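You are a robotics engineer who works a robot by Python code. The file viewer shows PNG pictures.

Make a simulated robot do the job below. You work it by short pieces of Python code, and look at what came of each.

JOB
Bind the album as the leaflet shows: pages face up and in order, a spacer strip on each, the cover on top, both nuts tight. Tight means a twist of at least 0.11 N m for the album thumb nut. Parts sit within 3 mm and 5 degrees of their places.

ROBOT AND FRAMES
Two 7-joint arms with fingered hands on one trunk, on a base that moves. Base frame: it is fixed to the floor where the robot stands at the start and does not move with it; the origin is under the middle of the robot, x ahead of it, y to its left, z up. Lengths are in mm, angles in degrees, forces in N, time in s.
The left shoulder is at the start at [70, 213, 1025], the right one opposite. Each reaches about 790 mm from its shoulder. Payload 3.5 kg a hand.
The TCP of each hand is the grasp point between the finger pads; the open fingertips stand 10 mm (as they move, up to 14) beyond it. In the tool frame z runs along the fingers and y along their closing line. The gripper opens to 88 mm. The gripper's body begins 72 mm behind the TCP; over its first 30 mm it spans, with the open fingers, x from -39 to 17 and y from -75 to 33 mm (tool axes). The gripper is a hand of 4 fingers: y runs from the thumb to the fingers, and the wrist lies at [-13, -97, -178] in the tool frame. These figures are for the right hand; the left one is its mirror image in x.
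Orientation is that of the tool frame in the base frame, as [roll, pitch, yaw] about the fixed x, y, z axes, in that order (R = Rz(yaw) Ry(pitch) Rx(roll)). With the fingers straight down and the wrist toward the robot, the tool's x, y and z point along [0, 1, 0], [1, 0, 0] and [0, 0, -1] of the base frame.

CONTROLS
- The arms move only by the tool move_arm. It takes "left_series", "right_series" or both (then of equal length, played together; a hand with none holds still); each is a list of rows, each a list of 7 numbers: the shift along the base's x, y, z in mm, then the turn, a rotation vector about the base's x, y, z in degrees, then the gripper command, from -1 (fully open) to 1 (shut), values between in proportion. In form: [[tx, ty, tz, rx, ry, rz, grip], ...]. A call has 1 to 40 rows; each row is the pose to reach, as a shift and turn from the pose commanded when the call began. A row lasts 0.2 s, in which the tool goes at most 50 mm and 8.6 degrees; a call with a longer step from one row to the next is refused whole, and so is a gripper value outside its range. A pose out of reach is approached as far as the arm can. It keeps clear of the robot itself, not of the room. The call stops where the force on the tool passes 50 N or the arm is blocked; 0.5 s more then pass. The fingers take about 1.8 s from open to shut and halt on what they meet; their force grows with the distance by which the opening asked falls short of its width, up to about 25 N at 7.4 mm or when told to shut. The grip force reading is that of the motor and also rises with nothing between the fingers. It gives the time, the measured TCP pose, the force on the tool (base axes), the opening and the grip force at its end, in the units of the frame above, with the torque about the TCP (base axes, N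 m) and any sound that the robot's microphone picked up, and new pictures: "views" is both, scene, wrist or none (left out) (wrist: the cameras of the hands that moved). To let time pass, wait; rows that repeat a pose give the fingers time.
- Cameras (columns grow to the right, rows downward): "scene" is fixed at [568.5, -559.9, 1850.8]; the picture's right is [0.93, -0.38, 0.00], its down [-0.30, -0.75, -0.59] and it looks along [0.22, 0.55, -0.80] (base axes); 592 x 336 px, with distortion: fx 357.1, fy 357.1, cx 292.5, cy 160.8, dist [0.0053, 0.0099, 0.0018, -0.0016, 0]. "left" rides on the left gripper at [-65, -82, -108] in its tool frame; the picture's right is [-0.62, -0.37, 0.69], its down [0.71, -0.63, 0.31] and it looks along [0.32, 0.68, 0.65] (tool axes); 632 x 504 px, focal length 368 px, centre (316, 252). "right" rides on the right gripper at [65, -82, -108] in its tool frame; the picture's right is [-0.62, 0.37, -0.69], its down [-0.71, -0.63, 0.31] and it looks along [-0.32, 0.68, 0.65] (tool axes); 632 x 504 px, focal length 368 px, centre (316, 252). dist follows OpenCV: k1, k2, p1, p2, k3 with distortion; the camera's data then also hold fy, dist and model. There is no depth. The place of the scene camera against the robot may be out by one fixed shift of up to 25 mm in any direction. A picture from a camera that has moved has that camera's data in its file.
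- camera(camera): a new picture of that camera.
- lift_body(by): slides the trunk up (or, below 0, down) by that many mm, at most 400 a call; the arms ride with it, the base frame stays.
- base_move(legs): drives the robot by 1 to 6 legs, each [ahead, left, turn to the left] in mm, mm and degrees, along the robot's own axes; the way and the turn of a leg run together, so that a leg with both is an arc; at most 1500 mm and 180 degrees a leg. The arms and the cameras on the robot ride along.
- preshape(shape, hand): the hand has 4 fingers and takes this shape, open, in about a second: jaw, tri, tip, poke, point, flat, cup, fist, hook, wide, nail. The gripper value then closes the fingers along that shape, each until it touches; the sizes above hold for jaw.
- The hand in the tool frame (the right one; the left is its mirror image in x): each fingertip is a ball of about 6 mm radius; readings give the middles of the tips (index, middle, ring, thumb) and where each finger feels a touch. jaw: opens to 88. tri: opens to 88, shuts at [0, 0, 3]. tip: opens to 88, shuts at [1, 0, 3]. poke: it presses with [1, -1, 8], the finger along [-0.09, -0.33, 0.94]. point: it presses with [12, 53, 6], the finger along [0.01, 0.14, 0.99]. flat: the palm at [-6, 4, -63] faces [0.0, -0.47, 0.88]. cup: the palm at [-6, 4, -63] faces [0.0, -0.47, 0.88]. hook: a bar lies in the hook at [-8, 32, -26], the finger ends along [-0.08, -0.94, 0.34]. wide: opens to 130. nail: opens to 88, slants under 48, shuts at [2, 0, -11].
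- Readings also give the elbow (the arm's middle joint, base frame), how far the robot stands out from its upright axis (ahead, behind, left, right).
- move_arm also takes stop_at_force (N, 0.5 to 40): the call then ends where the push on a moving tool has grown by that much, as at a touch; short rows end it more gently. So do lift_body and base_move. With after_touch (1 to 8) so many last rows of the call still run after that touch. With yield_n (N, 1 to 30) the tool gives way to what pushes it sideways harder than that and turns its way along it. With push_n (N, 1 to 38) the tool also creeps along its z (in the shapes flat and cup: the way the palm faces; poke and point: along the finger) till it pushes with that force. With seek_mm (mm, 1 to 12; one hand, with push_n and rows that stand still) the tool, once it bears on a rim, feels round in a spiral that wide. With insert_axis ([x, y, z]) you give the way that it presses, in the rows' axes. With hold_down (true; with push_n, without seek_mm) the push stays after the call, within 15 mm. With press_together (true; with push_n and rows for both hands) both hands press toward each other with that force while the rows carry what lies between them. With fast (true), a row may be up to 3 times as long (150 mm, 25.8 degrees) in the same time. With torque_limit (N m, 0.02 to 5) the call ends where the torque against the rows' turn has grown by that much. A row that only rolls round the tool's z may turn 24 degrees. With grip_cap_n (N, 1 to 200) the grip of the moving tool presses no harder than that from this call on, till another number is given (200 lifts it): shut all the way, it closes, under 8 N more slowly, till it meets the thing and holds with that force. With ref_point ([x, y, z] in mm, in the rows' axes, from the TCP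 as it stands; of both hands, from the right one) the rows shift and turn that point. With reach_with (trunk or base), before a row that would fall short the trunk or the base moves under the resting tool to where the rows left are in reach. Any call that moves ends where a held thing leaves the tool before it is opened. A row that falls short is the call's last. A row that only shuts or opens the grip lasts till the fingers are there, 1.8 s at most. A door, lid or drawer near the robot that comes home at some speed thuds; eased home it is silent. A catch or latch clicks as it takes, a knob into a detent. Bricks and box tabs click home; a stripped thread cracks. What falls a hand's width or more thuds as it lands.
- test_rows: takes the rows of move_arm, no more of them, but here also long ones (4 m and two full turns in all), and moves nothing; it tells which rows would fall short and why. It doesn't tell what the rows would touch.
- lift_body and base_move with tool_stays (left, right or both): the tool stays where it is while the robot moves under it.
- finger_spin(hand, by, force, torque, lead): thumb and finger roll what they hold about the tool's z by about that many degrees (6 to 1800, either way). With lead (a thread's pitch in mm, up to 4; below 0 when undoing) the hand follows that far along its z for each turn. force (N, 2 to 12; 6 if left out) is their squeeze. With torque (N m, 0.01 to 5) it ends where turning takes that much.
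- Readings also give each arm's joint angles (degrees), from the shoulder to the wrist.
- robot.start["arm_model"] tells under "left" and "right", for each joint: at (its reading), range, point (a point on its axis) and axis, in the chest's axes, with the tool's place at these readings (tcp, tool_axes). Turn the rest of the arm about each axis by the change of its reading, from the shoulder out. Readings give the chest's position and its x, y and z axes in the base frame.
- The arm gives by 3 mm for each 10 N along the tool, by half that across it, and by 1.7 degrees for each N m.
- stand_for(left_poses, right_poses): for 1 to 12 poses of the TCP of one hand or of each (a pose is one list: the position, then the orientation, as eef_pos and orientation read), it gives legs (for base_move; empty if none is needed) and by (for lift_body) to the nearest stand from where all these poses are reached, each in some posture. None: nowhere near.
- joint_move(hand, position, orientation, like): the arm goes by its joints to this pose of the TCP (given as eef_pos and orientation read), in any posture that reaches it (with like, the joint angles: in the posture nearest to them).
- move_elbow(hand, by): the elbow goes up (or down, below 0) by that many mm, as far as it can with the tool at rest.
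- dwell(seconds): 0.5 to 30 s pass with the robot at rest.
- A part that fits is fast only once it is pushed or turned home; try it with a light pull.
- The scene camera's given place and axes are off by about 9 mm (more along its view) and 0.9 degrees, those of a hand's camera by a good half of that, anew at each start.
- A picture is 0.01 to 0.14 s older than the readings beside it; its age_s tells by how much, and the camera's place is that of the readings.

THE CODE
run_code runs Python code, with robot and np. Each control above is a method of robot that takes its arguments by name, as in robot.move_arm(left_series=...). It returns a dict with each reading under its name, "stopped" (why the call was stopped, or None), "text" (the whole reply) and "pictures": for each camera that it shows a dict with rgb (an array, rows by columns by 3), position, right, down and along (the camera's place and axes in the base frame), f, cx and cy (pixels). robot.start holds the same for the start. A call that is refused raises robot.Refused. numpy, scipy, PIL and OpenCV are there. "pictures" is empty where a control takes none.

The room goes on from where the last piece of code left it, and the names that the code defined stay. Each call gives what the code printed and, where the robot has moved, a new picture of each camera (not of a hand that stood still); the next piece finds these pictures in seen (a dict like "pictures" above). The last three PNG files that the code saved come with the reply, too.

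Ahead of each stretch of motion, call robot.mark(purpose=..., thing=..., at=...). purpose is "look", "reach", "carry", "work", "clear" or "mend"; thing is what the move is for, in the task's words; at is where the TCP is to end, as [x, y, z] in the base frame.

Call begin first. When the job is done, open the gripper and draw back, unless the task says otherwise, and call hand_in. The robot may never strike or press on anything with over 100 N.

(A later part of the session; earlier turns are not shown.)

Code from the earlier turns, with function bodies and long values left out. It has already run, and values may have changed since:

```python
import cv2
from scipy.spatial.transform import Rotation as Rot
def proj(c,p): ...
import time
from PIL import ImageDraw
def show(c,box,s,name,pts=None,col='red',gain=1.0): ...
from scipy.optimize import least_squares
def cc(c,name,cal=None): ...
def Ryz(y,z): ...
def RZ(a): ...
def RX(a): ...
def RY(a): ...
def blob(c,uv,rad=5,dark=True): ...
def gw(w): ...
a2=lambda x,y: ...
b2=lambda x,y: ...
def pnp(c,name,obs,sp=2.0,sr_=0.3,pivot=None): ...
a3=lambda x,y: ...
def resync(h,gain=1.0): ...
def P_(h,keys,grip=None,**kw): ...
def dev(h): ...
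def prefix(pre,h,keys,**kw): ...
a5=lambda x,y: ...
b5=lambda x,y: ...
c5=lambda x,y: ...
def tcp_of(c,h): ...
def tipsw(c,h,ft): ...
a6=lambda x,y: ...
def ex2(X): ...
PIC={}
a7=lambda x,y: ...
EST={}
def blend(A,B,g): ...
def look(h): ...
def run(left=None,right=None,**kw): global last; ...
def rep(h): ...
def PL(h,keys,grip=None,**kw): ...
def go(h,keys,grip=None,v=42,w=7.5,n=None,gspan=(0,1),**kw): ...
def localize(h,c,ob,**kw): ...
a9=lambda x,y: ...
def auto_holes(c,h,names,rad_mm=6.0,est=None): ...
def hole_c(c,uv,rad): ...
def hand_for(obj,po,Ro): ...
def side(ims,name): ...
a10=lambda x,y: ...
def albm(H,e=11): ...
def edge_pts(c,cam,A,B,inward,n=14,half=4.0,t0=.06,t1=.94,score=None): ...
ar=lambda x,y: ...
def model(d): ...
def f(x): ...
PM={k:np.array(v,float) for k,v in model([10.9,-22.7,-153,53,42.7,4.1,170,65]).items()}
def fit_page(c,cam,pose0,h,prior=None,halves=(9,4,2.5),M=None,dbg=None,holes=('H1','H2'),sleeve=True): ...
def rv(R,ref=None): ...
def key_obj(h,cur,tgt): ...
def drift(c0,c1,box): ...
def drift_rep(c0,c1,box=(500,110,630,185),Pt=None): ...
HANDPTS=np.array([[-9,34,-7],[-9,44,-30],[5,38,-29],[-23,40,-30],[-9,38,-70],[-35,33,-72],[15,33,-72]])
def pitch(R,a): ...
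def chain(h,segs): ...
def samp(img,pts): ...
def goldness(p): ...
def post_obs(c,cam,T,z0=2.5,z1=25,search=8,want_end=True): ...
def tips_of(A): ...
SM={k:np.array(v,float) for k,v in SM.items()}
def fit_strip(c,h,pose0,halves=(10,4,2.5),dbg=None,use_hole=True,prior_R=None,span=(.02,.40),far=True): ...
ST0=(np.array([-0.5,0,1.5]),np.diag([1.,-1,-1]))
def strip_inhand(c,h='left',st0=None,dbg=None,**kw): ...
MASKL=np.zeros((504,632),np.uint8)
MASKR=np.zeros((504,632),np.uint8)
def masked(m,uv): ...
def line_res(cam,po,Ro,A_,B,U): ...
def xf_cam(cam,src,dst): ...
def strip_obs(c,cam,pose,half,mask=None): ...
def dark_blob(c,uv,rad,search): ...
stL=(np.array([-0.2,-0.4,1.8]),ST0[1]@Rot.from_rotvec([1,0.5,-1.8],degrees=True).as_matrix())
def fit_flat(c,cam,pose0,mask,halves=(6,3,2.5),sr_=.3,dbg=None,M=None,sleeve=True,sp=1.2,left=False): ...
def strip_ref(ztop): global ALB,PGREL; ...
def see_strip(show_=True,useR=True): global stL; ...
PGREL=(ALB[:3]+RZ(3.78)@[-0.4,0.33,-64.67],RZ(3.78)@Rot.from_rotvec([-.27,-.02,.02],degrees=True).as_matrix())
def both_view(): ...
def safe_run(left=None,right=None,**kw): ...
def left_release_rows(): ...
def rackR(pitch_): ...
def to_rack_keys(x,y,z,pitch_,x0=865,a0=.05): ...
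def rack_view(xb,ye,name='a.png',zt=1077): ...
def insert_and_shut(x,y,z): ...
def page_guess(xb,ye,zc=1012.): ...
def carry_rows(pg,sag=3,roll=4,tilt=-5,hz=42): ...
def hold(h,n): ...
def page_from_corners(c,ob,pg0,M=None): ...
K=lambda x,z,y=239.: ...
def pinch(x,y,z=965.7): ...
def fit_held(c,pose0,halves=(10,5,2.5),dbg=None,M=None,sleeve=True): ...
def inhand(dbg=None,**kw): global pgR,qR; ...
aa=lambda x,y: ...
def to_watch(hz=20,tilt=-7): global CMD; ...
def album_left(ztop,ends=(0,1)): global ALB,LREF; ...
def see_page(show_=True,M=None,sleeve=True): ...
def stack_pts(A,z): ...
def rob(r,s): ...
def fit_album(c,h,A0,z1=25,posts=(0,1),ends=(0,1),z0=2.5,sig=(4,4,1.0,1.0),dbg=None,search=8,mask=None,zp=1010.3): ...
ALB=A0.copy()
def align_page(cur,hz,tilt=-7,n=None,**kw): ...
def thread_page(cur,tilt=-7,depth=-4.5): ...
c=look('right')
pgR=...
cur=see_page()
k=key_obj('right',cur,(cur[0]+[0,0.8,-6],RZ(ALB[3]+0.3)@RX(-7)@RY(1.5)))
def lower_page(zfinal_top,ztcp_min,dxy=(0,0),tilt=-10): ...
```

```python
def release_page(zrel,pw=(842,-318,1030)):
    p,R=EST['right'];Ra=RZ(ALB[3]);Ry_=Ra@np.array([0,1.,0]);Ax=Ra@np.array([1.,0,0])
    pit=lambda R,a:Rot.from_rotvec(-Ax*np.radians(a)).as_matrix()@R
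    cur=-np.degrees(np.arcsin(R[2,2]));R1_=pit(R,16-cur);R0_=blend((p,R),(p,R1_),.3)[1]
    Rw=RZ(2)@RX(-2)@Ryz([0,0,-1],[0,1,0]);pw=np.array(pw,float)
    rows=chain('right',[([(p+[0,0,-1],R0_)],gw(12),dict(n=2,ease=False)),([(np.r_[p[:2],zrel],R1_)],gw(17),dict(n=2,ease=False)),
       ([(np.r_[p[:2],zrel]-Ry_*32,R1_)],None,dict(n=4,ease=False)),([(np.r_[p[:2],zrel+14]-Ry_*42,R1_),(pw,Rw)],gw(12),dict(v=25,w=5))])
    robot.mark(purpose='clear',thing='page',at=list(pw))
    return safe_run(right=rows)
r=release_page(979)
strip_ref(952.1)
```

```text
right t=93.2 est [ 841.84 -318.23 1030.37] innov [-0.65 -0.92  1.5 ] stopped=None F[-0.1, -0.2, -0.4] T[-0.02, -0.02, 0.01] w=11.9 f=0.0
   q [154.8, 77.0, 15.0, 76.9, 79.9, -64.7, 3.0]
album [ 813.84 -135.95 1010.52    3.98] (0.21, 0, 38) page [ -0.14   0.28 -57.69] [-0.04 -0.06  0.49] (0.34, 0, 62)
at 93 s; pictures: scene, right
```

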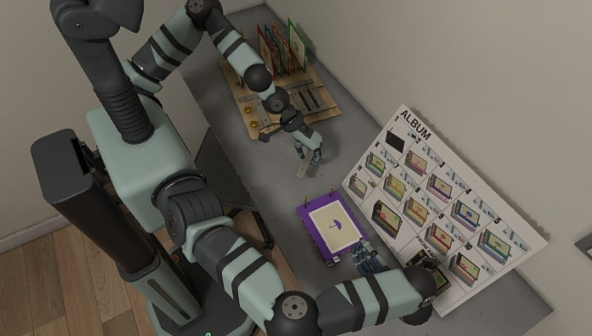

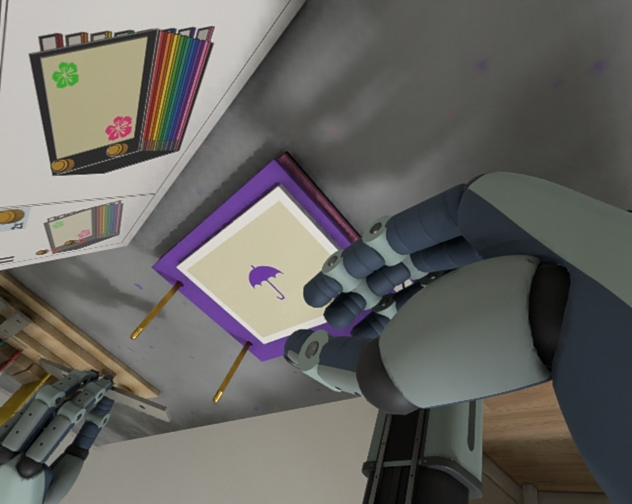

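```python
def strip_over(ztop,hz=10):
    global stL
    c=look('left');cam=cc(c,'left');p,R=tcp_of(c,'left')
    AL,q=fit_album(c,'left',ALB,z1=max(7,min(28,1010-ztop-5)),sig=(4,4,1,.4));print('album(L)',AL,q)
    po,Ro=p+R@ST0[0],R@ST0[1]@RZ(-1.7)
    for it,half in enumerate((12,5,2.5)):
        A_,B,U=strip_obs(c,cam,(po,Ro),half)
        def f(x):
            Rr_=Rot.from_rotvec(np.radians(x[3:])).as_matrix()@Ro;pp_=po+x[:3]
            return np.r_[rob(line_res(cam,pp_,Rr_,A_,B,U),(5,2,1)[it])/.8,rv(R.T@Rr_,ST0[1])/3,(R.T@(pp_-p)-[0,-.2,2])/[6,.7,.7]]
        s_=least_squares(f,np.zeros(6));po=po+s_.x[:3];Ro=Rot.from_rotvec(np.radians(s_.x[3:])).as_matrix()@Ro
    stL=(R.T@(po-p),R.T@Ro);print('strip in hand',stL[0],rv(stL[1],ST0[1]),np.median(np.abs(s_.fun)).round(2))
    EST['left']=(p,R)
    k=hand_for(stL,AL[:3]+[0,0,hz],RZ(AL[3]));mid=blend(EST['left'],k,.5)
    robot.mark(purpose='carry',thing='spacer strip',at=[float(k[0][0]),float(k[0][1]),ztop+12.4])
    r=safe_run(left=PL('left',[(np.r_[mid[0][:2],max(mid[0][2],k[0][2])+6],mid[1]),k],v=25,w=7))
    return see_strip()
ps=strip_over(952.1)
```

```text
album(L) [ 813.31 -137.25 1011.36    3.99] (0.19, 0, 47)
strip in hand [ 0.42 -0.67  2.59] [ 2.67 -1.04  0.09] 0.14
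left t=95.3 est [ 812.82 -137.38 1022.99] innov [-0.31  0.88 -1.98] stopped=None F[0.7, 0.0, -0.4] T[-0.02, 0.03, 0.04] w=17.3 f=4.4
   touch [[-6.6, 10.0, 3.6], [7.5, 10.0, 2.9], None, [0.4, -12.3, 2.8]]
   q [117.6, -9.5, 68.0, 81.7, 21.3, -26.3, -71.7]
Rshift [-0.12  0.02 -0.1 ] (0.26, 0, 60) Lshift [ 1.13  2.23 -1.27] (0.47, 1, 43) | in hand [-0.29 -0.8   2.73] [ 2.63 -1.31  1.33] res 0.38 holes [-3.19 -2.91  0.14 -3.7 ]
   H-tip [-0.3   0.51  7.71] [-0.33  2.79  7.95] roll -0.7
at 95 s; pictures: scene, left, a.png
```

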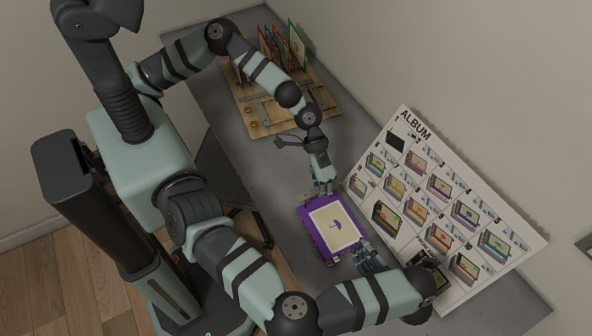

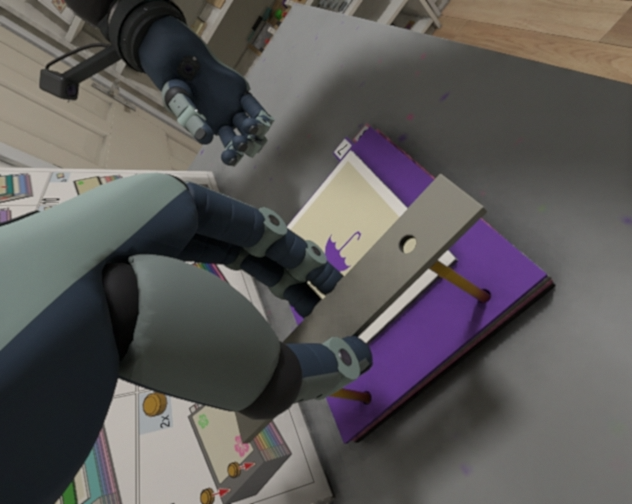

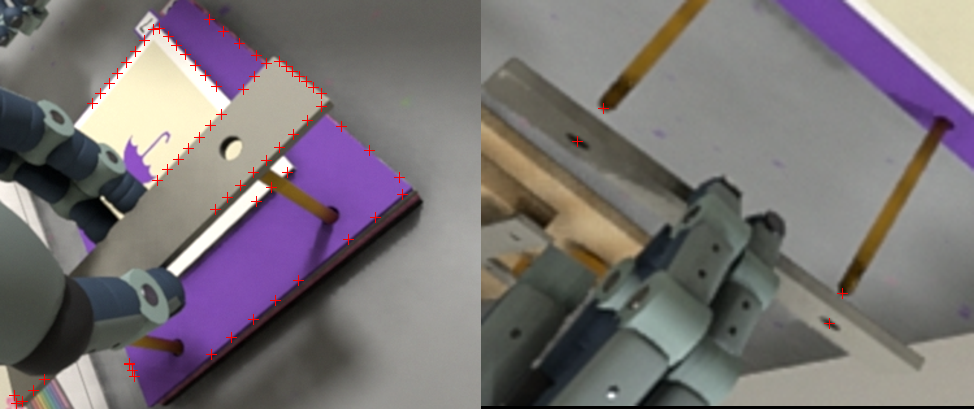

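```python
def strip_err(ps): 
    return np.array([RZ(ALB[3]).T@(ps[0]+ps[1]@SM[k]-ALB[:3])-[sx,0,0] for k,sx in (('H1',-40),('H2',40))])
def strip_key(ps,hz):
    roll=rv(ps[1],RZ(ALB[3]))[0];return key_obj('left',ps,(ALB[:3]+[0,0,hz],RZ(ALB[3])@RX(roll if abs(roll)<2.5 else 0)))
def thread_strip(ps,tol=1.3):
    e=strip_err(ps)
    if np.linalg.norm(e[:,:2],axis=1).max()>tol:
        safe_run(left=PL('left',[strip_key(ps,6.2)],n=3,ease=False));ps=see_strip();e=strip_err(ps)
        if np.linalg.norm(e[:,:2],axis=1).max()>tol+.3: print('NOT YET');return ps
    k=strip_key(ps,5.0);k2=(k[0]+[0,0,-9],k[1])
    safe_run(left=chain('left',[([k],None,dict(n=1)),([k2],None,dict(n=3,ease=False))]),stop_at_force=3)
    cR=look('right');cL=look('left');u=proj(cc(cR,'right'),ALB[:3]).astype(int)
    side([show(cL,(300,150,560,400),1.4,None,gain=1.3),show(cR,(u[0]-85,u[1]-70,u[0]+85,u[1]+70),2.5,None,gain=1.3)],'a.png')
    return ps
ps=thread_strip(ps)
```

```text
left t=96.4 est [ 814.25 -136.83 1019.46] innov [ 0.25 -2.62 -0.22] stopped=None F[-0.3, 0.6, -1.1] T[0.0, 0.0, -0.02] w=16.5 f=3.7
   touch [[-6.4, 9.9, 2.9], [6.4, 10.2, 3.3], None, [-0.5, -11.3, 2.1]]
   q [117.2, -10.4, 67.5, 79.9, 20.8, -28.2, -72.8]
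Rshift [-0.04  0.07 -0.15] (0.23, 0, 60) Lshift [0.43 1.95 0.87] (0.44, 1, 43) | in hand [ 0.17 -1.64  3.28] [ 1.34 -1.1   0.27] res 0.97 holes [-1.66 -3.47 -1.16 -4.07]
   H-tip [1.13 0.65 5.92] [ 1.12 -0.65  5.7 ] roll -1.7
left t=97.8 est [ 812.94 -140.59 1015.04] innov [-0.89 -3.17  5.16] stopped=stopped in row 4 (left hand): the force on the tool changed by as much as was asked; the commanded pose now lies on the row's line, as far along as the tool got F[0.8, 0.4, -0.9] T[-0.02, -0.01, 0.02] w=18.6 f=4.1
   touch [[-7.0, 9.6, 3.0], [6.9, 10.0, 2.7], None, [0.0, -11.8, 3.1]]
   q [117.0, -10.7, 67.3, 80.6, 20.8, -26.8, -72.0]
at 98 s; pictures: scene, left, a.png
```

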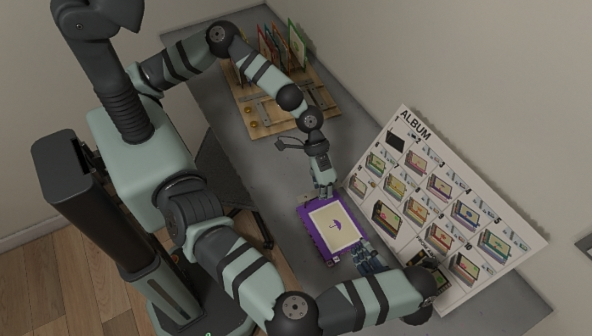

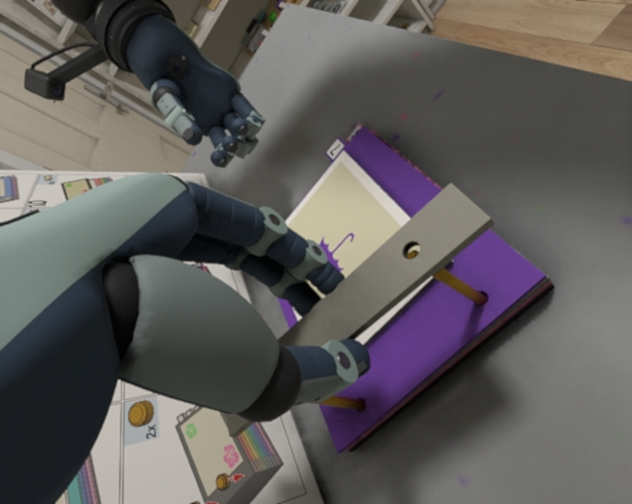

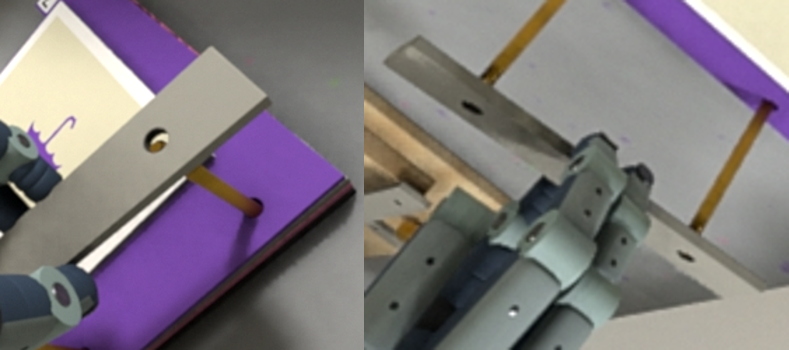

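```python
stL=(np.array([0,-.3,2.]),ST0[1]@Rot.from_rotvec([0,-3,1],degrees=True).as_matrix())
ps=see_strip(False)
cL=PIC['left'];cR=PIC['right'];p,R=tcp_of(cL,'left')
Wp=np.array([p+R@(stL[0]+stL[1]@v) for v in SM.values()])
u=proj(cc(cR,'right'),ALB[:3]).astype(int)
side([show(cL,(220,165,510,450),2.8,None,proj(cc(cL,'left'),Wp),gain=1.3),show(cR,(u[0]-85,u[1]-70,u[0]+85,u[1]+70),4.6,None,proj(cc(cR,'right'),np.array(tips_of(ALB))),gain=1.4)],'a.png')
```

```text
Rshift [0.9  0.13 0.85] (0.2, 0, 59) Lshift [-0.    2.37  0.25] (0.2, 1, 35) | in hand [ 0.05 -0.8   2.73] [ 4.13 -4.78 -0.69] res 0.76 holes [-1.14 -4.37 -3.47 -2.26]
   H-tip [-0.73 -1.19 -0.41] [-0.9  -2.77  4.48] roll 1.2
at 98 s; pictures: a.png
```

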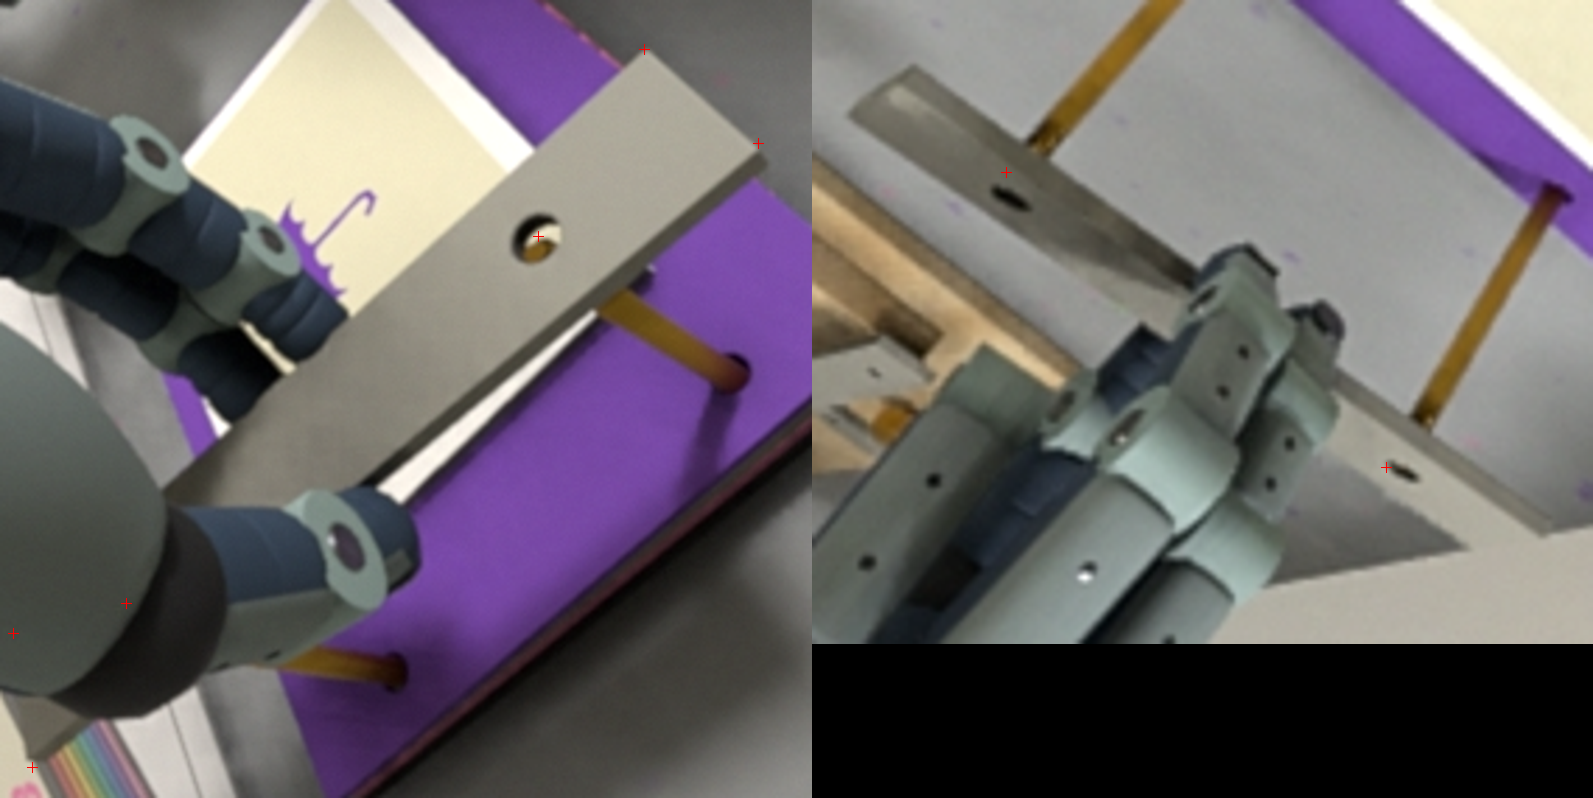

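```python
e=strip_err(ps);tilt=np.degrees(np.arctan2(e[1,2]-e[0,2],80))
k=key_obj('left',ps,(ALB[:3]+[0.2,0,3.0],RZ(ALB[3])@RY(-tilt*.6)@RX(1.2)))
print(k[0]-EST['left'][0],rv(k[1]@EST['left'][1].T))
safe_run(left=PL('left',[k],n=3,ease=False));ps=see_strip(False)
def strip_zoom():
    cL=PIC['left'];cR=PIC['right'];u=proj(cc(cR,'right'),ALB[:3]).astype(int)
    side([show(cL,(350,180,510,320),4,None,gain=1.3),show(cR,(u[0]-75,u[1]-65,u[0]+75,u[1]+60),4.6,None,gain=1.4)],'a.png')
strip_zoom()
```

```text
[0.96 2.04 0.96] [-0.12  1.4   1.14]
left t=98.7 est [ 814.13 -136.8  1016.22] innov [-0.52 -1.99 -0.59] stopped=None F[-0.3, 0.1, -0.2] T[0.01, -0.02, 0.0] w=17.5 f=3.7
   touch [[-9.1, 9.8, 3.9], [7.1, 10.0, 2.8], None, [0.2, -11.7, 3.3]]
   q [116.7, -10.2, 67.4, 80.4, 21.0, -27.3, -71.1]
Rshift [1.08 0.24 0.92] (0.24, 2, 59) Lshift [0.55 2.82 0.5 ] (0.19, 1, 35) | in hand [-0.3  -1.08  2.5 ] [-6.32 -2.91  0.22] res 0.76 holes [-3.28 -5.87 -5.59  0.57]
   H-tip [0.18 0.06 2.87] [0.17 1.21 3.64] roll -9.3
at 99 s; pictures: scene, a.png
```

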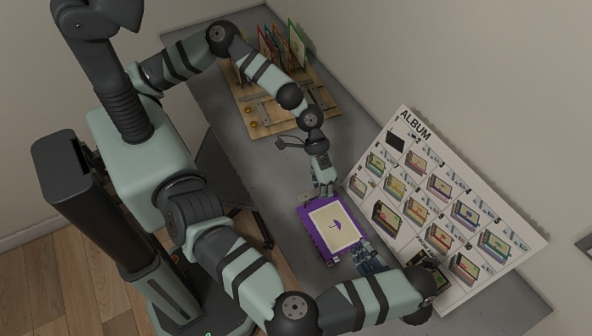

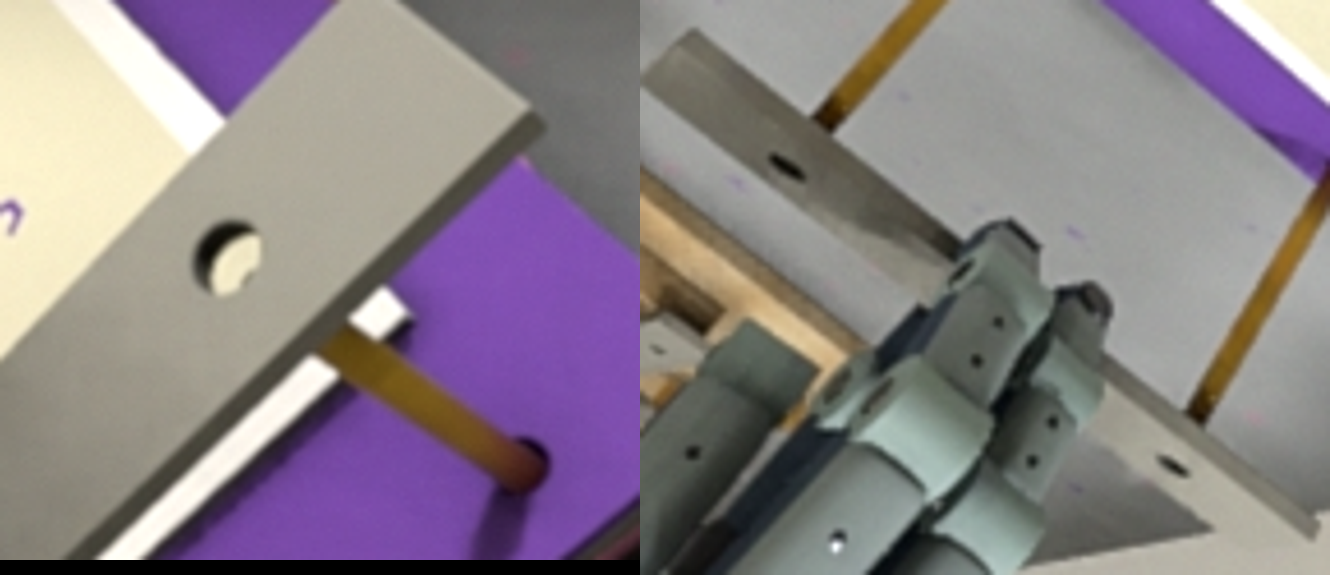

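```python
cL=PIC['left'];cR=PIC['right'];dL=[]
pL_,q2=fit_flat(cL,cc(cL,'left'),PGREL,MASKL,dbg=dL,sr_=.2,sp=1.5,left=True);camL=xf_cam(cc(cL,'left'),pL_,PGREL)
A_,B,U=strip_obs(cL,camL,ps,3)
Wp=[np.r_[t[:2],z] for t in tips_of(ALB) for z in (952.8,965,980,995,1010.5)]+[PGREL[0]+PGREL[1]@v for v in PM.values()]
im=show(cL,(220,110,570,460),4,None,proj(camL,np.array(Wp)),col='cyan',gain=1.4)
d=ImageDraw.Draw(im)
for col,pts in (('red',np.vstack([dL,U])),('lime',proj(camL,np.array([ps[0]+ps[1]@v for v in SM.values()])))):
    for u,v in pts:
        x=(u-220)*4;y=(v-110)*4;d.ellipse([x-2,y-2,x+2,y+2],fill=col)
im.save('a.png')
```

```text
at 99 s; pictures: a.png
```

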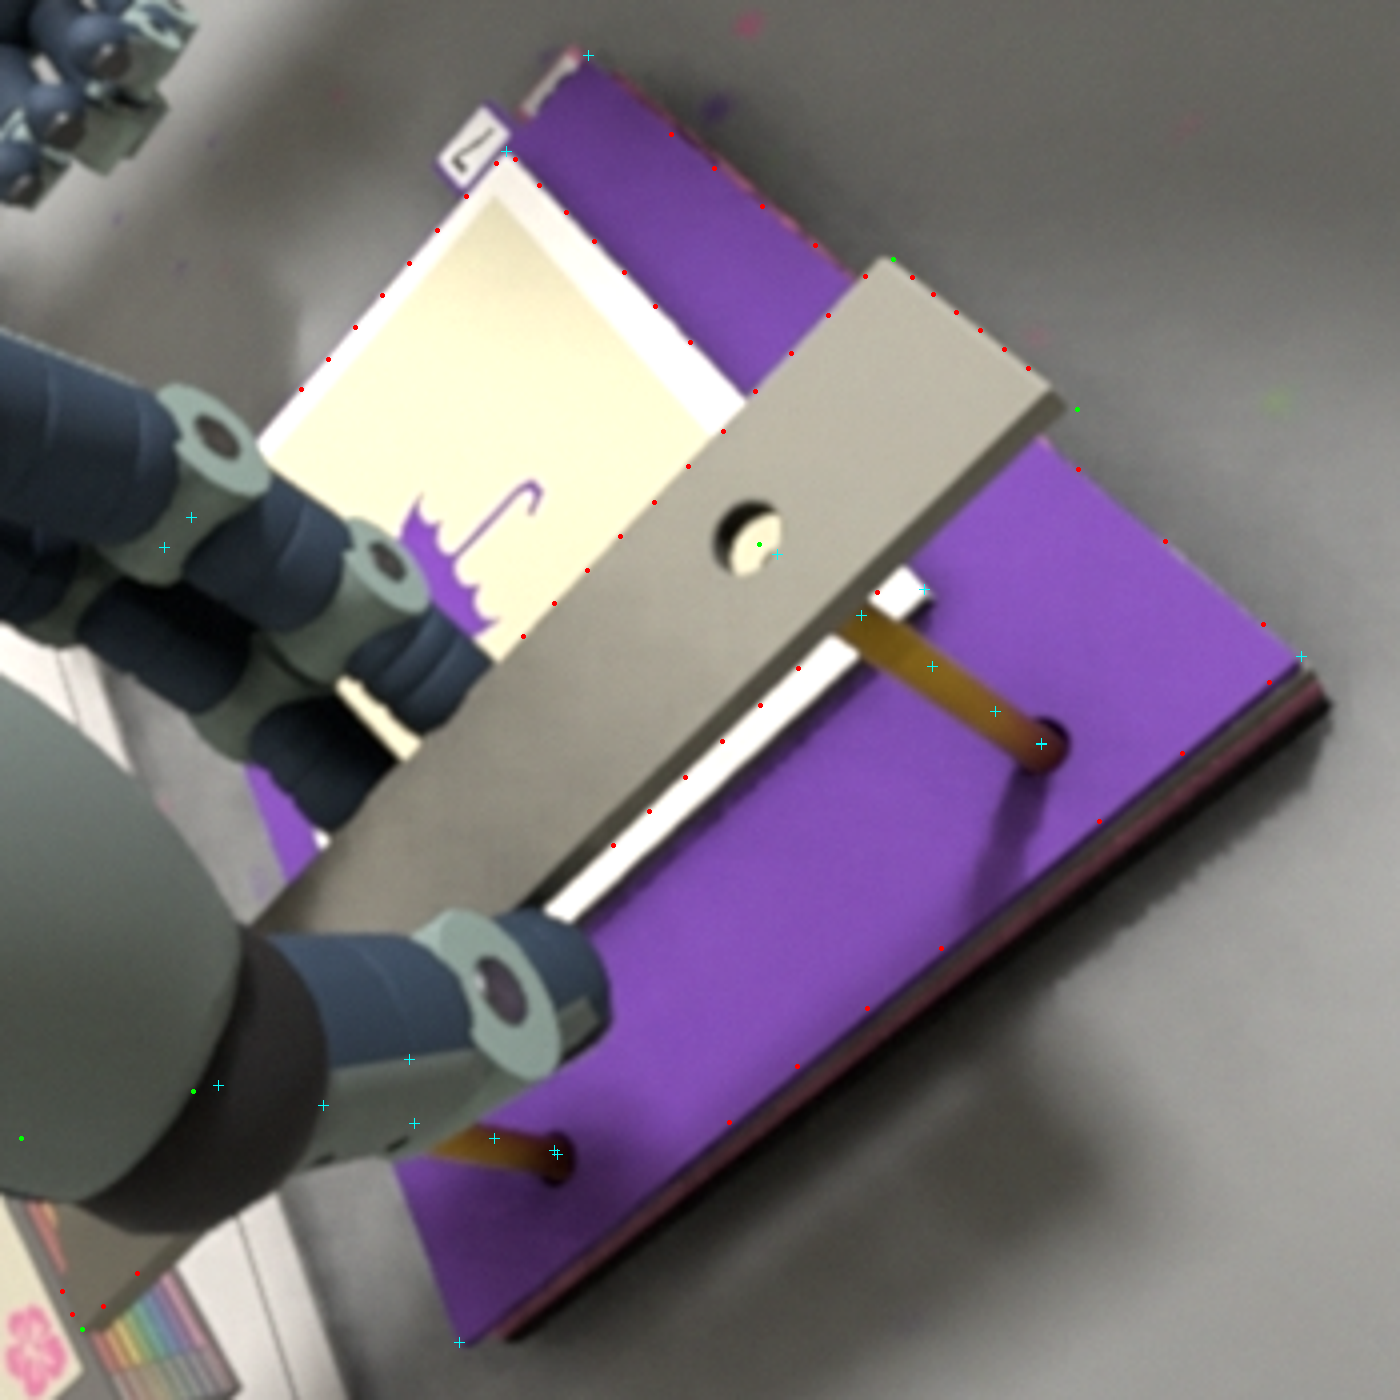

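```python
def corr_cam(cam,x,piv):
    Q=Rot.from_rotvec(np.radians(x[3:6])).as_matrix();d=dict(cam);d['position']=piv+Q@(cam['position']-piv)+x[:3]
    for k in ('right','down','along'):d[k]=Q@cam[k]
    return d
def page_edges(c,cam,pose,mask,half,M=None,sleeve=True,left=False):
    M=M or PM;po,Ro=pose;img=c['rgb'].astype(float);ex_,ey_=np.array([1.,0,0]),np.array([0,1.,0]);W={k:po+Ro@v for k,v in M.items()};D=[]
    E=[('sTL','sBL',-ey_,1,.03,.97,12),('sTL','sTR',-ex_,1,.03,.97,12),('sBL','sBR',ex_,1,.03,.97,12),('sTR','sBR',ey_,1,.03,.97,12)]
    E+=[('TL','TR',-ex_,0,.015,.16,8)] if left else [('TL','BL',-ey_,0,.03,.97,10),('BL','BR',ex_,0,.03,.97,10)]
    cp=[u for u in proj(cam,np.array([po+Ro@[x,y,0] for x in (-58,-52,-25,-10,10,25,55) for y in (-3,5)])) if not masked(mask,u)]
    col=np.median(samp(img,np.array(cp)),axis=0)
    for a,b,inw,wh,t0,t1,n in E:
        sc_=(lambda p:p.min(1)) if wh else (lambda p:-np.minimum(np.linalg.norm(p-col,axis=1),60))
        for uv,g in edge_pts(c,cam,W[a],W[b],Ro@inw,n=n,half=half,t0=t0,t1=t1,score=sc_):
            if not masked(mask,uv): D.append((M[a],M[b],uv))
    return tuple(np.array(z) for z in zip(*D))
def post_line(c,cam,T,zlo,zhi,mask,search):
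    """centre-line points of a post between two heights, where it is not hidden"""
    zs=[z for z in np.arange(zlo,zhi,1.) if not masked(mask,proj(cam,np.r_[T[:2],z]))]
    if len(zs)<4: return []
    z1=zs[0]
    for z in zs[1:]:
        if z-z1>1.5:break
        z1=z
    if z1-zs[0]<3: return []
    pts,_,_=post_obs(c,cam,T,T[2]-z1,T[2]-zs[0],search,False);return [u for z,u in pts]
def strip_edges(c,cam,pose,half):
    po,Ro=pose;img=c['rgb'].astype(float);ex_,ey_=np.array([1.,0,0]),np.array([0,1.,0]);W={k:po+Ro@v for k,v in SM.items()};D=[]
    lo=np.array([0,0,-4.])
    for a,b,inw,t0,t1,n,kind in [('E1','F1',ey_,.02,.40,12,0),('E1','E2',ex_,.12,.88,7,0),('E2','F2',-ey_,.02,.42,14,1),('F1','F2',-ex_,.78,.92,3,0),('E2','F2',-ey_,.88,.97,3,2)]:
        for t in np.linspace(t0,t1,n):
            Q=SM[a]+(SM[b]-SM[a])*t+(lo if kind==2 else 0);Qi=SM[a]+(SM[b]-SM[a])*t+inw*(3.5 if kind<2 else .5)+(lo*.5 if kind==2 else 0)
            col=samp(img,proj(cam,po+Ro@Qi)[None])[0]
            sc_=(lambda p:np.clip(p.mean(1),col.mean()*.45,col.mean())) if kind==1 else (lambda p:-np.minimum(np.linalg.norm(p-col,axis=1),40))
            A3=po+Ro@Q;B3=A3+Ro@(SM[b]-SM[a])
            for uv,g in edge_pts(c,cam,A3,B3,Ro@inw,n=1,half=half,t0=0,t1=0,score=sc_): D.append((Q,Q+SM[b]-SM[a],uv))
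    return tuple(np.array(z) for z in zip(*D))
def hole_fit(c,cam,pose,key,r_mm=3.4,half=3.5,M=None):
    """centre of a hole from its outline, by radial edge search"""
    M=M or SM;po,Ro=pose;img=c['rgb'].astype(float);an=np.radians(np.arange(0,360,15));ring=lambda r:proj(cam,po+(M[key]+r*np.c_[np.cos(an),np.sin(an),0*an])@Ro.T)
    C=proj(cam,po+Ro@M[key]);E0=ring(r_mm)-C;sh=np.zeros(2)
    for hf in (half*1.8,half,2.0):
        col=np.median(samp(img,ring(6.5)+sh),axis=0);nn=E0/np.linalg.norm(E0,axis=1)[:,None];ss=np.arange(-hf,hf+.01,.25)
        pr_=samp(img,(C+sh+E0)[:,None,:]+ss[None,:,None]*nn[:,None,:]);d=np.minimum(np.linalg.norm(pr_-col,axis=2),45)
        g=d[:,:-4]-d[:,4:];i=g.argmax(1);ok=g.max(1)>8;o=ss[2:-2][i]
        if ok.sum()<8: return None
        s_=least_squares(lambda x:np.r_[rob(nn[ok]@x[:2]+x[2]-o[ok],1.),x[2]/.5],np.zeros(3));sh=sh+s_.x[:2]
    return C+sh
def see_strip(show_=True,cL=None,cR=None,verbose=True):
    global stL,ALB,PGREL
    cL=cL or look('left');cR=cR or look('right');cam0={'L':cc(cL,'left'),'R':cc(cR,'right')}
    p,R=tcp_of(cL,'left');A0=ALB.copy();rel=(RZ(A0[3]).T@(PGREL[0]-A0[:3]),RZ(A0[3]).T@PGREL[1]);zt=PGREL[0][2]
    x=np.zeros(24);x[:3]=[.3,2,0]
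    def un(x):
        camL=corr_cam(cam0['L'],x[:6],p);camR=corr_cam(cam0['R'],x[6:12],cam0['R']['position'])
        A=A0+[x[12],x[13],0,x[14]];Ra=RZ(A[3]);pg=(A[:3]+Ra@(rel[0]+[x[15],x[16],0]),Ra@RZ(x[17])@rel[1])
        Rh=Rot.from_rotvec(np.radians(x[3:6])).as_matrix()@R;ph=p+x[:3]
        si=(stL[0]+x[18:21],stL[1]@Rot.from_rotvec(np.radians(x[21:24])).as_matrix())
        return camL,camR,A,pg,(ph,Rh),si,(ph+Rh@si[0],Rh@si[1])
    for it,half in enumerate((8,5,3,2.5)):
        camL,camR,A,pg,hd,si,sw=un(x);s=(4,2,1,.7)[it]
        MR=MASKR.copy();ML=MASKL.copy()
        for m,cm in ((MR,camR),(ML,camL)): cv2.fillConvexPoly(m,cv2.convexHull(proj(cm,sw[0]+np.array([[a,b,z] for a in (-66,66) for b in (-12,12) for z in (.5,-5)])@sw[1].T).astype(np.int32)),1)
        cv2.fillConvexPoly(MR,cv2.convexHull(proj(camR,hd[0]+np.array([[a,b,z] for a in (-17,20) for b,z in ((-26,10),(24,10),(45,-30),(40,-80))])@hd[1].T).astype(np.int32)),1)
        eL=page_edges(cL,camL,pg,ML,half*.8,left=True);eR=page_edges(cR,camR,pg,MR,min(half,4))
        PLn=[(w,i,post_line(c,cm,tips_of(A)[i],zt+4,1004,m,min(half,5))) for w,c,cm,m in (('L',cL,camL,ML),('R',cR,camR,MR)) for i in (0,1)]
        eS=strip_edges(cL,camL,sw,half);hL=hole_fit(cL,camL,sw,'H1',half=5 if it==0 else 3)
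        HR=[(k,dark_blob(cR,proj(camR,sw[0]+sw[1]@SM[k]),5.5,4)) for k in ('H1','H2')] if it else []
        def parts(x):
            camL,camR,A,pg,hd,si,sw=un(x);T=tips_of(A);o={}
            o['pgL']=line_res(camL,*pg,*eL);o['pgR']=line_res(camR,*pg,*eR);o['st']=line_res(camL,*sw,*eS)
            for w,i,pts in PLn:
                if len(pts):
                    cm=camL if w=='L' else camR;a=proj(cm,T[i]);t=proj(cm,T[i]-[0,0,20])-a;t/=np.linalg.norm(t);u=np.array(pts)-a;o['p'+w+str(i)]=u[:,0]*t[1]-u[:,1]*t[0]
            if hL is not None:o['hL']=proj(camL,sw[0]+sw[1]@SM['H1'])-hL
            for k,uv in HR:o['hR'+k]=proj(camR,sw[0]+sw[1]@SM[k])-uv
            return o,si
        def f(x):
            o,si=parts(x);r=[rob(v,s)/(.25 if k[0]=='h' else .7 if k=='st' or k[1] in 'LR' else 1.) for k,v in o.items()]
            return np.concatenate(r+[(x[:3]-[.3,2,0])/1.5,x[3:6]/.2,x[6:9]/.3,x[9:12]/.05,x[12:14]/1.5,[x[14]/.5],x[15:17]/.4,[x[17]/.2],(si[0]-[stL[0][0],-.4,2.2])/[4,.9,.9],(rv(si[1],ST0[1])-[2,0,-.5])/[2.5,4,3]])
        x=least_squares(f,x).x
    camL,camR,A,pg,hd,si,sw=un(x);o,_=parts(x);stL=si;ALB=A;PGREL=pg;EST['left']=hd
    print('Lcorr',x[:6],'album moved',x[12:15],'| in hand',si[0],rv(si[1],ST0[1]))
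    print('   res',{k:(np.round(v,1).tolist() if k[0]=='h' else (len(v),round(float(np.median(np.abs(v))),2))) for k,v in o.items()})
    print('   H-tip',*strip_err(sw),'roll',rv(sw[1],RZ(A[3]))[0].round(1))
    if show_:
        u=proj(camR,A[:3]).astype(int)
        side([show(cL,(230,160,520,445),1.8,None,np.vstack([eS[2],proj(camL,np.array(tips_of(A)))]+([hL] if hL is not None else [])),gain=1.3),show(cR,(u[0]-75,u[1]-65,u[0]+75,u[1]+60),3.6,None,np.array([h_[1] for h_ in HR]+[proj(camR,t) for t in tips_of(A)]),gain=1.3)],'a.png')
    return sw
stL=(np.array([0,-.4,2.2]),ST0[1]@Rot.from_rotvec([2,0,0],degrees=True).as_matrix())
t0=time.time();ps=see_strip();print(time.time()-t0)
```

```text
Lcorr [-1.09  1.16  0.18  0.05 -0.17  0.31] album moved [-1.12 -0.65  0.11] | in hand [-0.06 -0.61  1.98] [ 3.61 -1.61  0.6 ]
   res {'pgL': (15, 0.2), 'pgR': (39, 0.25), 'st': (39, 0.23), 'pL0': (22, 0.04), 'pL1': (4, 0.12), 'pR0': (30, 0.06), 'pR1': (29, 0.03), 'hL': [0.3, 0.3], 'hRH1': [-0.1, -0.2], 'hRH2': [-0.2, -0.1]}
   H-tip [-0.14 -1.65  3.85] [-0.16 -0.1   3.11] roll 0.8
5.623741388320923
at 99 s; pictures: a.png
```

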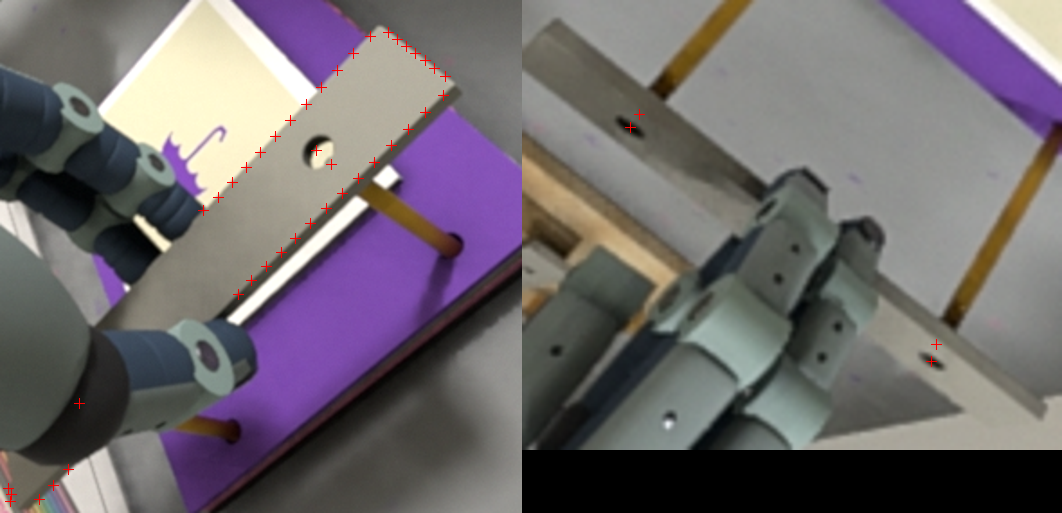

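```python
def strip_down(ps,hz0=4.0,drop=8.5):
    k=strip_key(ps,hz0);k2=(k[0]+[0,0,-drop],k[1])
    r=safe_run(left=chain('left',[([k],None,dict(n=2,ease=False)),([k2],None,dict(n=3,ease=False))]),stop_at_force=3)
    cR=look('right');cL=look('left');u=proj(cc(cR,'right'),ALB[:3]).astype(int)
    side([show(cL,(330,170,530,370),1.8,None,gain=1.3),show(cR,(u[0]-75,u[1]-65,u[0]+75,u[1]+60),2.9,None,gain=1.3)],'a.png');return r
r=strip_down(ps)
```

```text
left t=100.0 est [ 812.76 -137.08 1008.13] innov [-1.16  0.3   1.08] stopped=None F[-0.2, -0.3, 0.1] T[0.01, 0.01, -0.01] w=16.9 f=3.6
   touch [[-8.0, 9.7, 2.8], [9.0, 10.4, 2.4], None, [-0.4, -11.5, 3.2]]
   q [116.1, -10.2, 66.6, 80.7, 20.1, -27.0, -72.3]
at 100 s; pictures: scene, left, a.png
```

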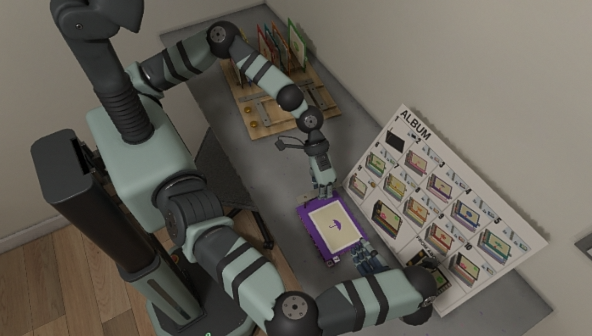

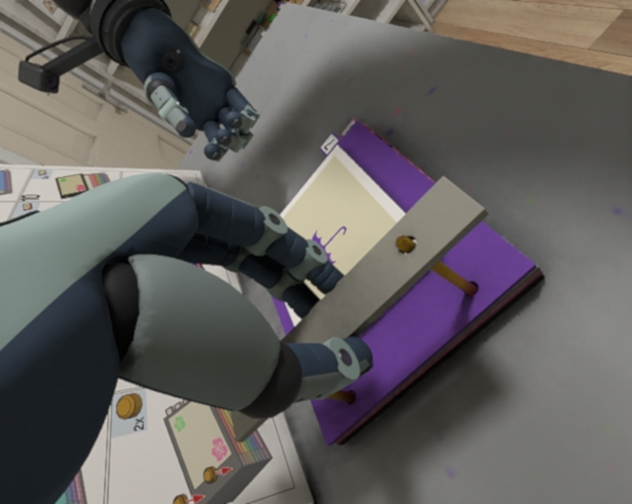

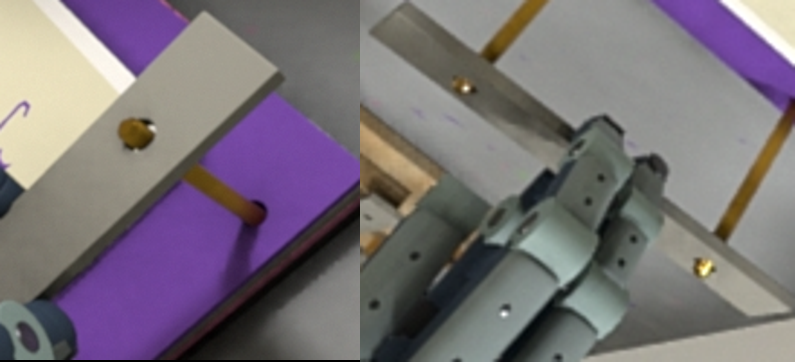

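```python
def strip_finish(ztop):
    p,R=EST['left'];return safe_run(left=PL('left',[(np.r_[p[:2],ztop+12.4],R)],v=6),stop_at_force=4)
def swap_to_rack(x,y,z,pitch_,thing,wait=7,w=12):
    rowsL=left_release_rows();rowsR=hold('right',wait)+PL('right',to_rack_keys(x,y,z,pitch_),grip=gw(w))
    robot.mark(purpose='reach',thing=thing,at=[x,y+25,z])
    return safe_run(left=rowsL,right=rowsR)
r=strip_finish(952.1)
if not r['stopped']:
    r=swap_to_rack(779.7,369,1012,10,'blue page 6');print(r['right_fingertips']);rack_view(783.2,384.3)
```

```text
left t=102.3 est [ 813.   -136.94  964.72] innov [0.97 0.54 0.9 ] stopped=None F[-0.2, -1.0, 0.5] T[-0.02, 0.02, 0.0] w=18.0 f=4.0
   touch [[-7.7, 10.3, 2.7], [8.0, 10.4, 3.2], None, [0.3, -11.7, 2.8]]
   q [111.5, -11.5, 62.9, 80.3, 17.7, -23.4, -74.4]
left t=108.1 est [ 791.84  335.08 1208.  ] innov [ 1.84 -9.92 -7.  ] stopped=None F[0.6, 1.0, 0.4] T[0.0, -0.03, -0.02] w=24.3 f=0.0
   q [160.4, 50.2, 56.7, 109.9, 69.8, -22.2, -42.8]
right t=108.1 est [ 814.     40.77 1115.09] innov [  34.3  -328.23  103.09] stopped=None F[-0.1, 0.9, 0.7] T[0.0, 0.01, 0.02] w=11.7 f=0.0
   q [135.5, 62.0, 48.0, 144.1, 16.7, 20.9, 45.8]
[[4.7, 11.4, 2.5], [-9.3, 11.6, 2.7], [-23.1, 11.8, -0.5], [0.2, -11.8, 2.9]]
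at 108 s; pictures: scene, right, left, a.png
```

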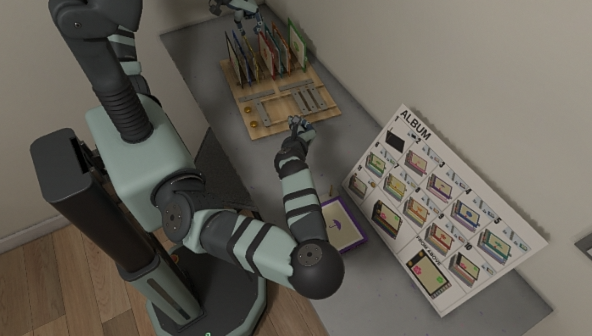

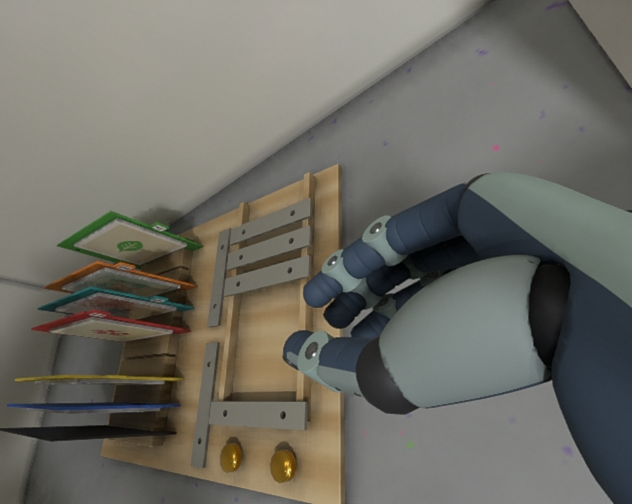

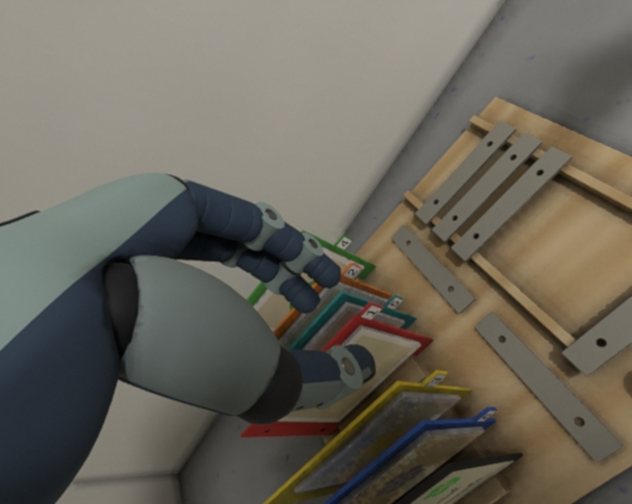

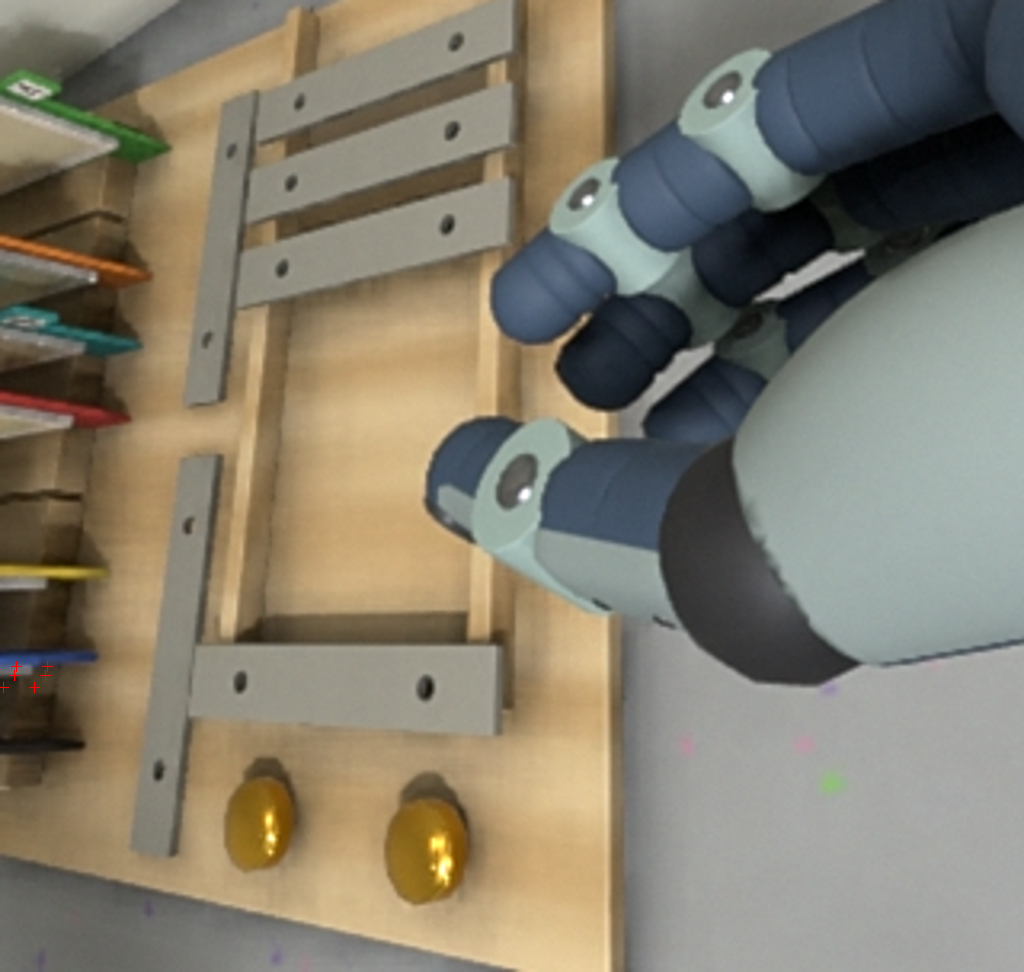

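```python
print(r['text'][:700]);print([l for l in r['text'].split('\n') if 'right' in l][-4:],r['right_elbow'])
```

```text
time: 108.1
left_eef_pos: [791.2, 337.4, 1207.7]
left_orientation: [179.9, 0.2, 87.4]
left_wrist_force: [0.6, 1.0, 0.4]
left_ft_torque: [0.0, -0.03, -0.02]
left_gripper_width: 24.3
left_finger_force: 0.0
left_shape: tri
left_fingertips: [[-8.4, 18.9, 4.4], [7.5, 19.3, 2.8], [21.0, -6.4, -47.0], [0.1, -19.0, 2.9]]
left_joint angles: [160.4, 50.2, 56.7, 109.9, 69.8, -22.2, -42.8]
left_elbow: [458.3, 461.3, 1363.8]
right_eef_pos: [813.1, 41.4, 1113.8]
right_orientation: [-105.1, -57.3, 14.5]
right_wrist_force: [-0.1, 0.9, 0.7]
right_ft_torque: [0.0, 0.01, 0.02]
right_gripper_width: 11.7
right_finger_force: 0.0
right_shape: jaw
right_fingertips: [[4.7, 11.4, 2.5], [-9.3, 11.6, 2.7], [-23.1, 11.8
['right_joint angles: [135.5, 62.0, 48.0, 144.1, 16.7, 20.9, 45.8]', 'right_elbow: [664.0, -402.1, 1272.5]', 'right hand out of reach, approached as far as the arm can: row 18 (row 18: joint 4 at its end (1 is at the shoulder); short by 20.0 mm and 3.0 degrees)', "right joints allow a turn about the tool's z of: [170.0, 0.0]"] [664.0, -402.1, 1272.5]
at 108 s; pictures: none, as the robot has not moved
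```

```python
_safe=safe_run
def safe_run(left=None,right=None,**kw):
    r=_safe(left=left,right=right,**kw)
    bad=[l for l in r['text'].split('\n') if 'out of reach' in l or 'blocked' in l]
    if bad: raise RuntimeError(str(bad))
    return r
def to_rack_keys(x,y,z,pitch_,x0=870,a0=.05):
    p,R=EST['right'];Rk=rackR(pitch_)
    mid=lambda a:blend((p,R),(p,Rk),a)[1]
    return [(np.array([max(p[0],x0),-240,1085.]),mid(a0)),(np.array([max((865+x)/2,885),10,1115.]),mid(.55)),(np.array([max(x,(x+860)/2-15),y-125,z+35.]),Rk),(np.array([x,y,z]),Rk)]
p,R=EST['right'];Rk=rackR(10)
rows=PL('right',[(np.array([830,130,1095.]),blend((p,R),(p,Rk),.55)[1]),(np.array([797,265,1040.]),Rk),(np.array([779.7,369,1012.]),Rk)])
r=safe_run(right=rows);print(r['right_fingertips'],r['right_elbow']);rack_view(783.2,384.3)
```

```text
right t=111.0 est [ 781.33  370.74 1013.52] innov [3.27 3.48 3.03] stopped=None F[0.1, 0.2, -0.2] T[-0.05, 0.0, 0.02] w=11.7 f=0.0
   q [88.9, -8.2, 61.4, 94.6, -18.2, 60.9, 1.4]
[[4.7, 11.4, 2.5], [-9.3, 11.6, 2.7], [-23.1, 11.8, -0.5], [0.2, -11.8, 2.9]] [768.4, -56.8, 1153.6]
at 111 s; pictures: scene, right, a.png
```

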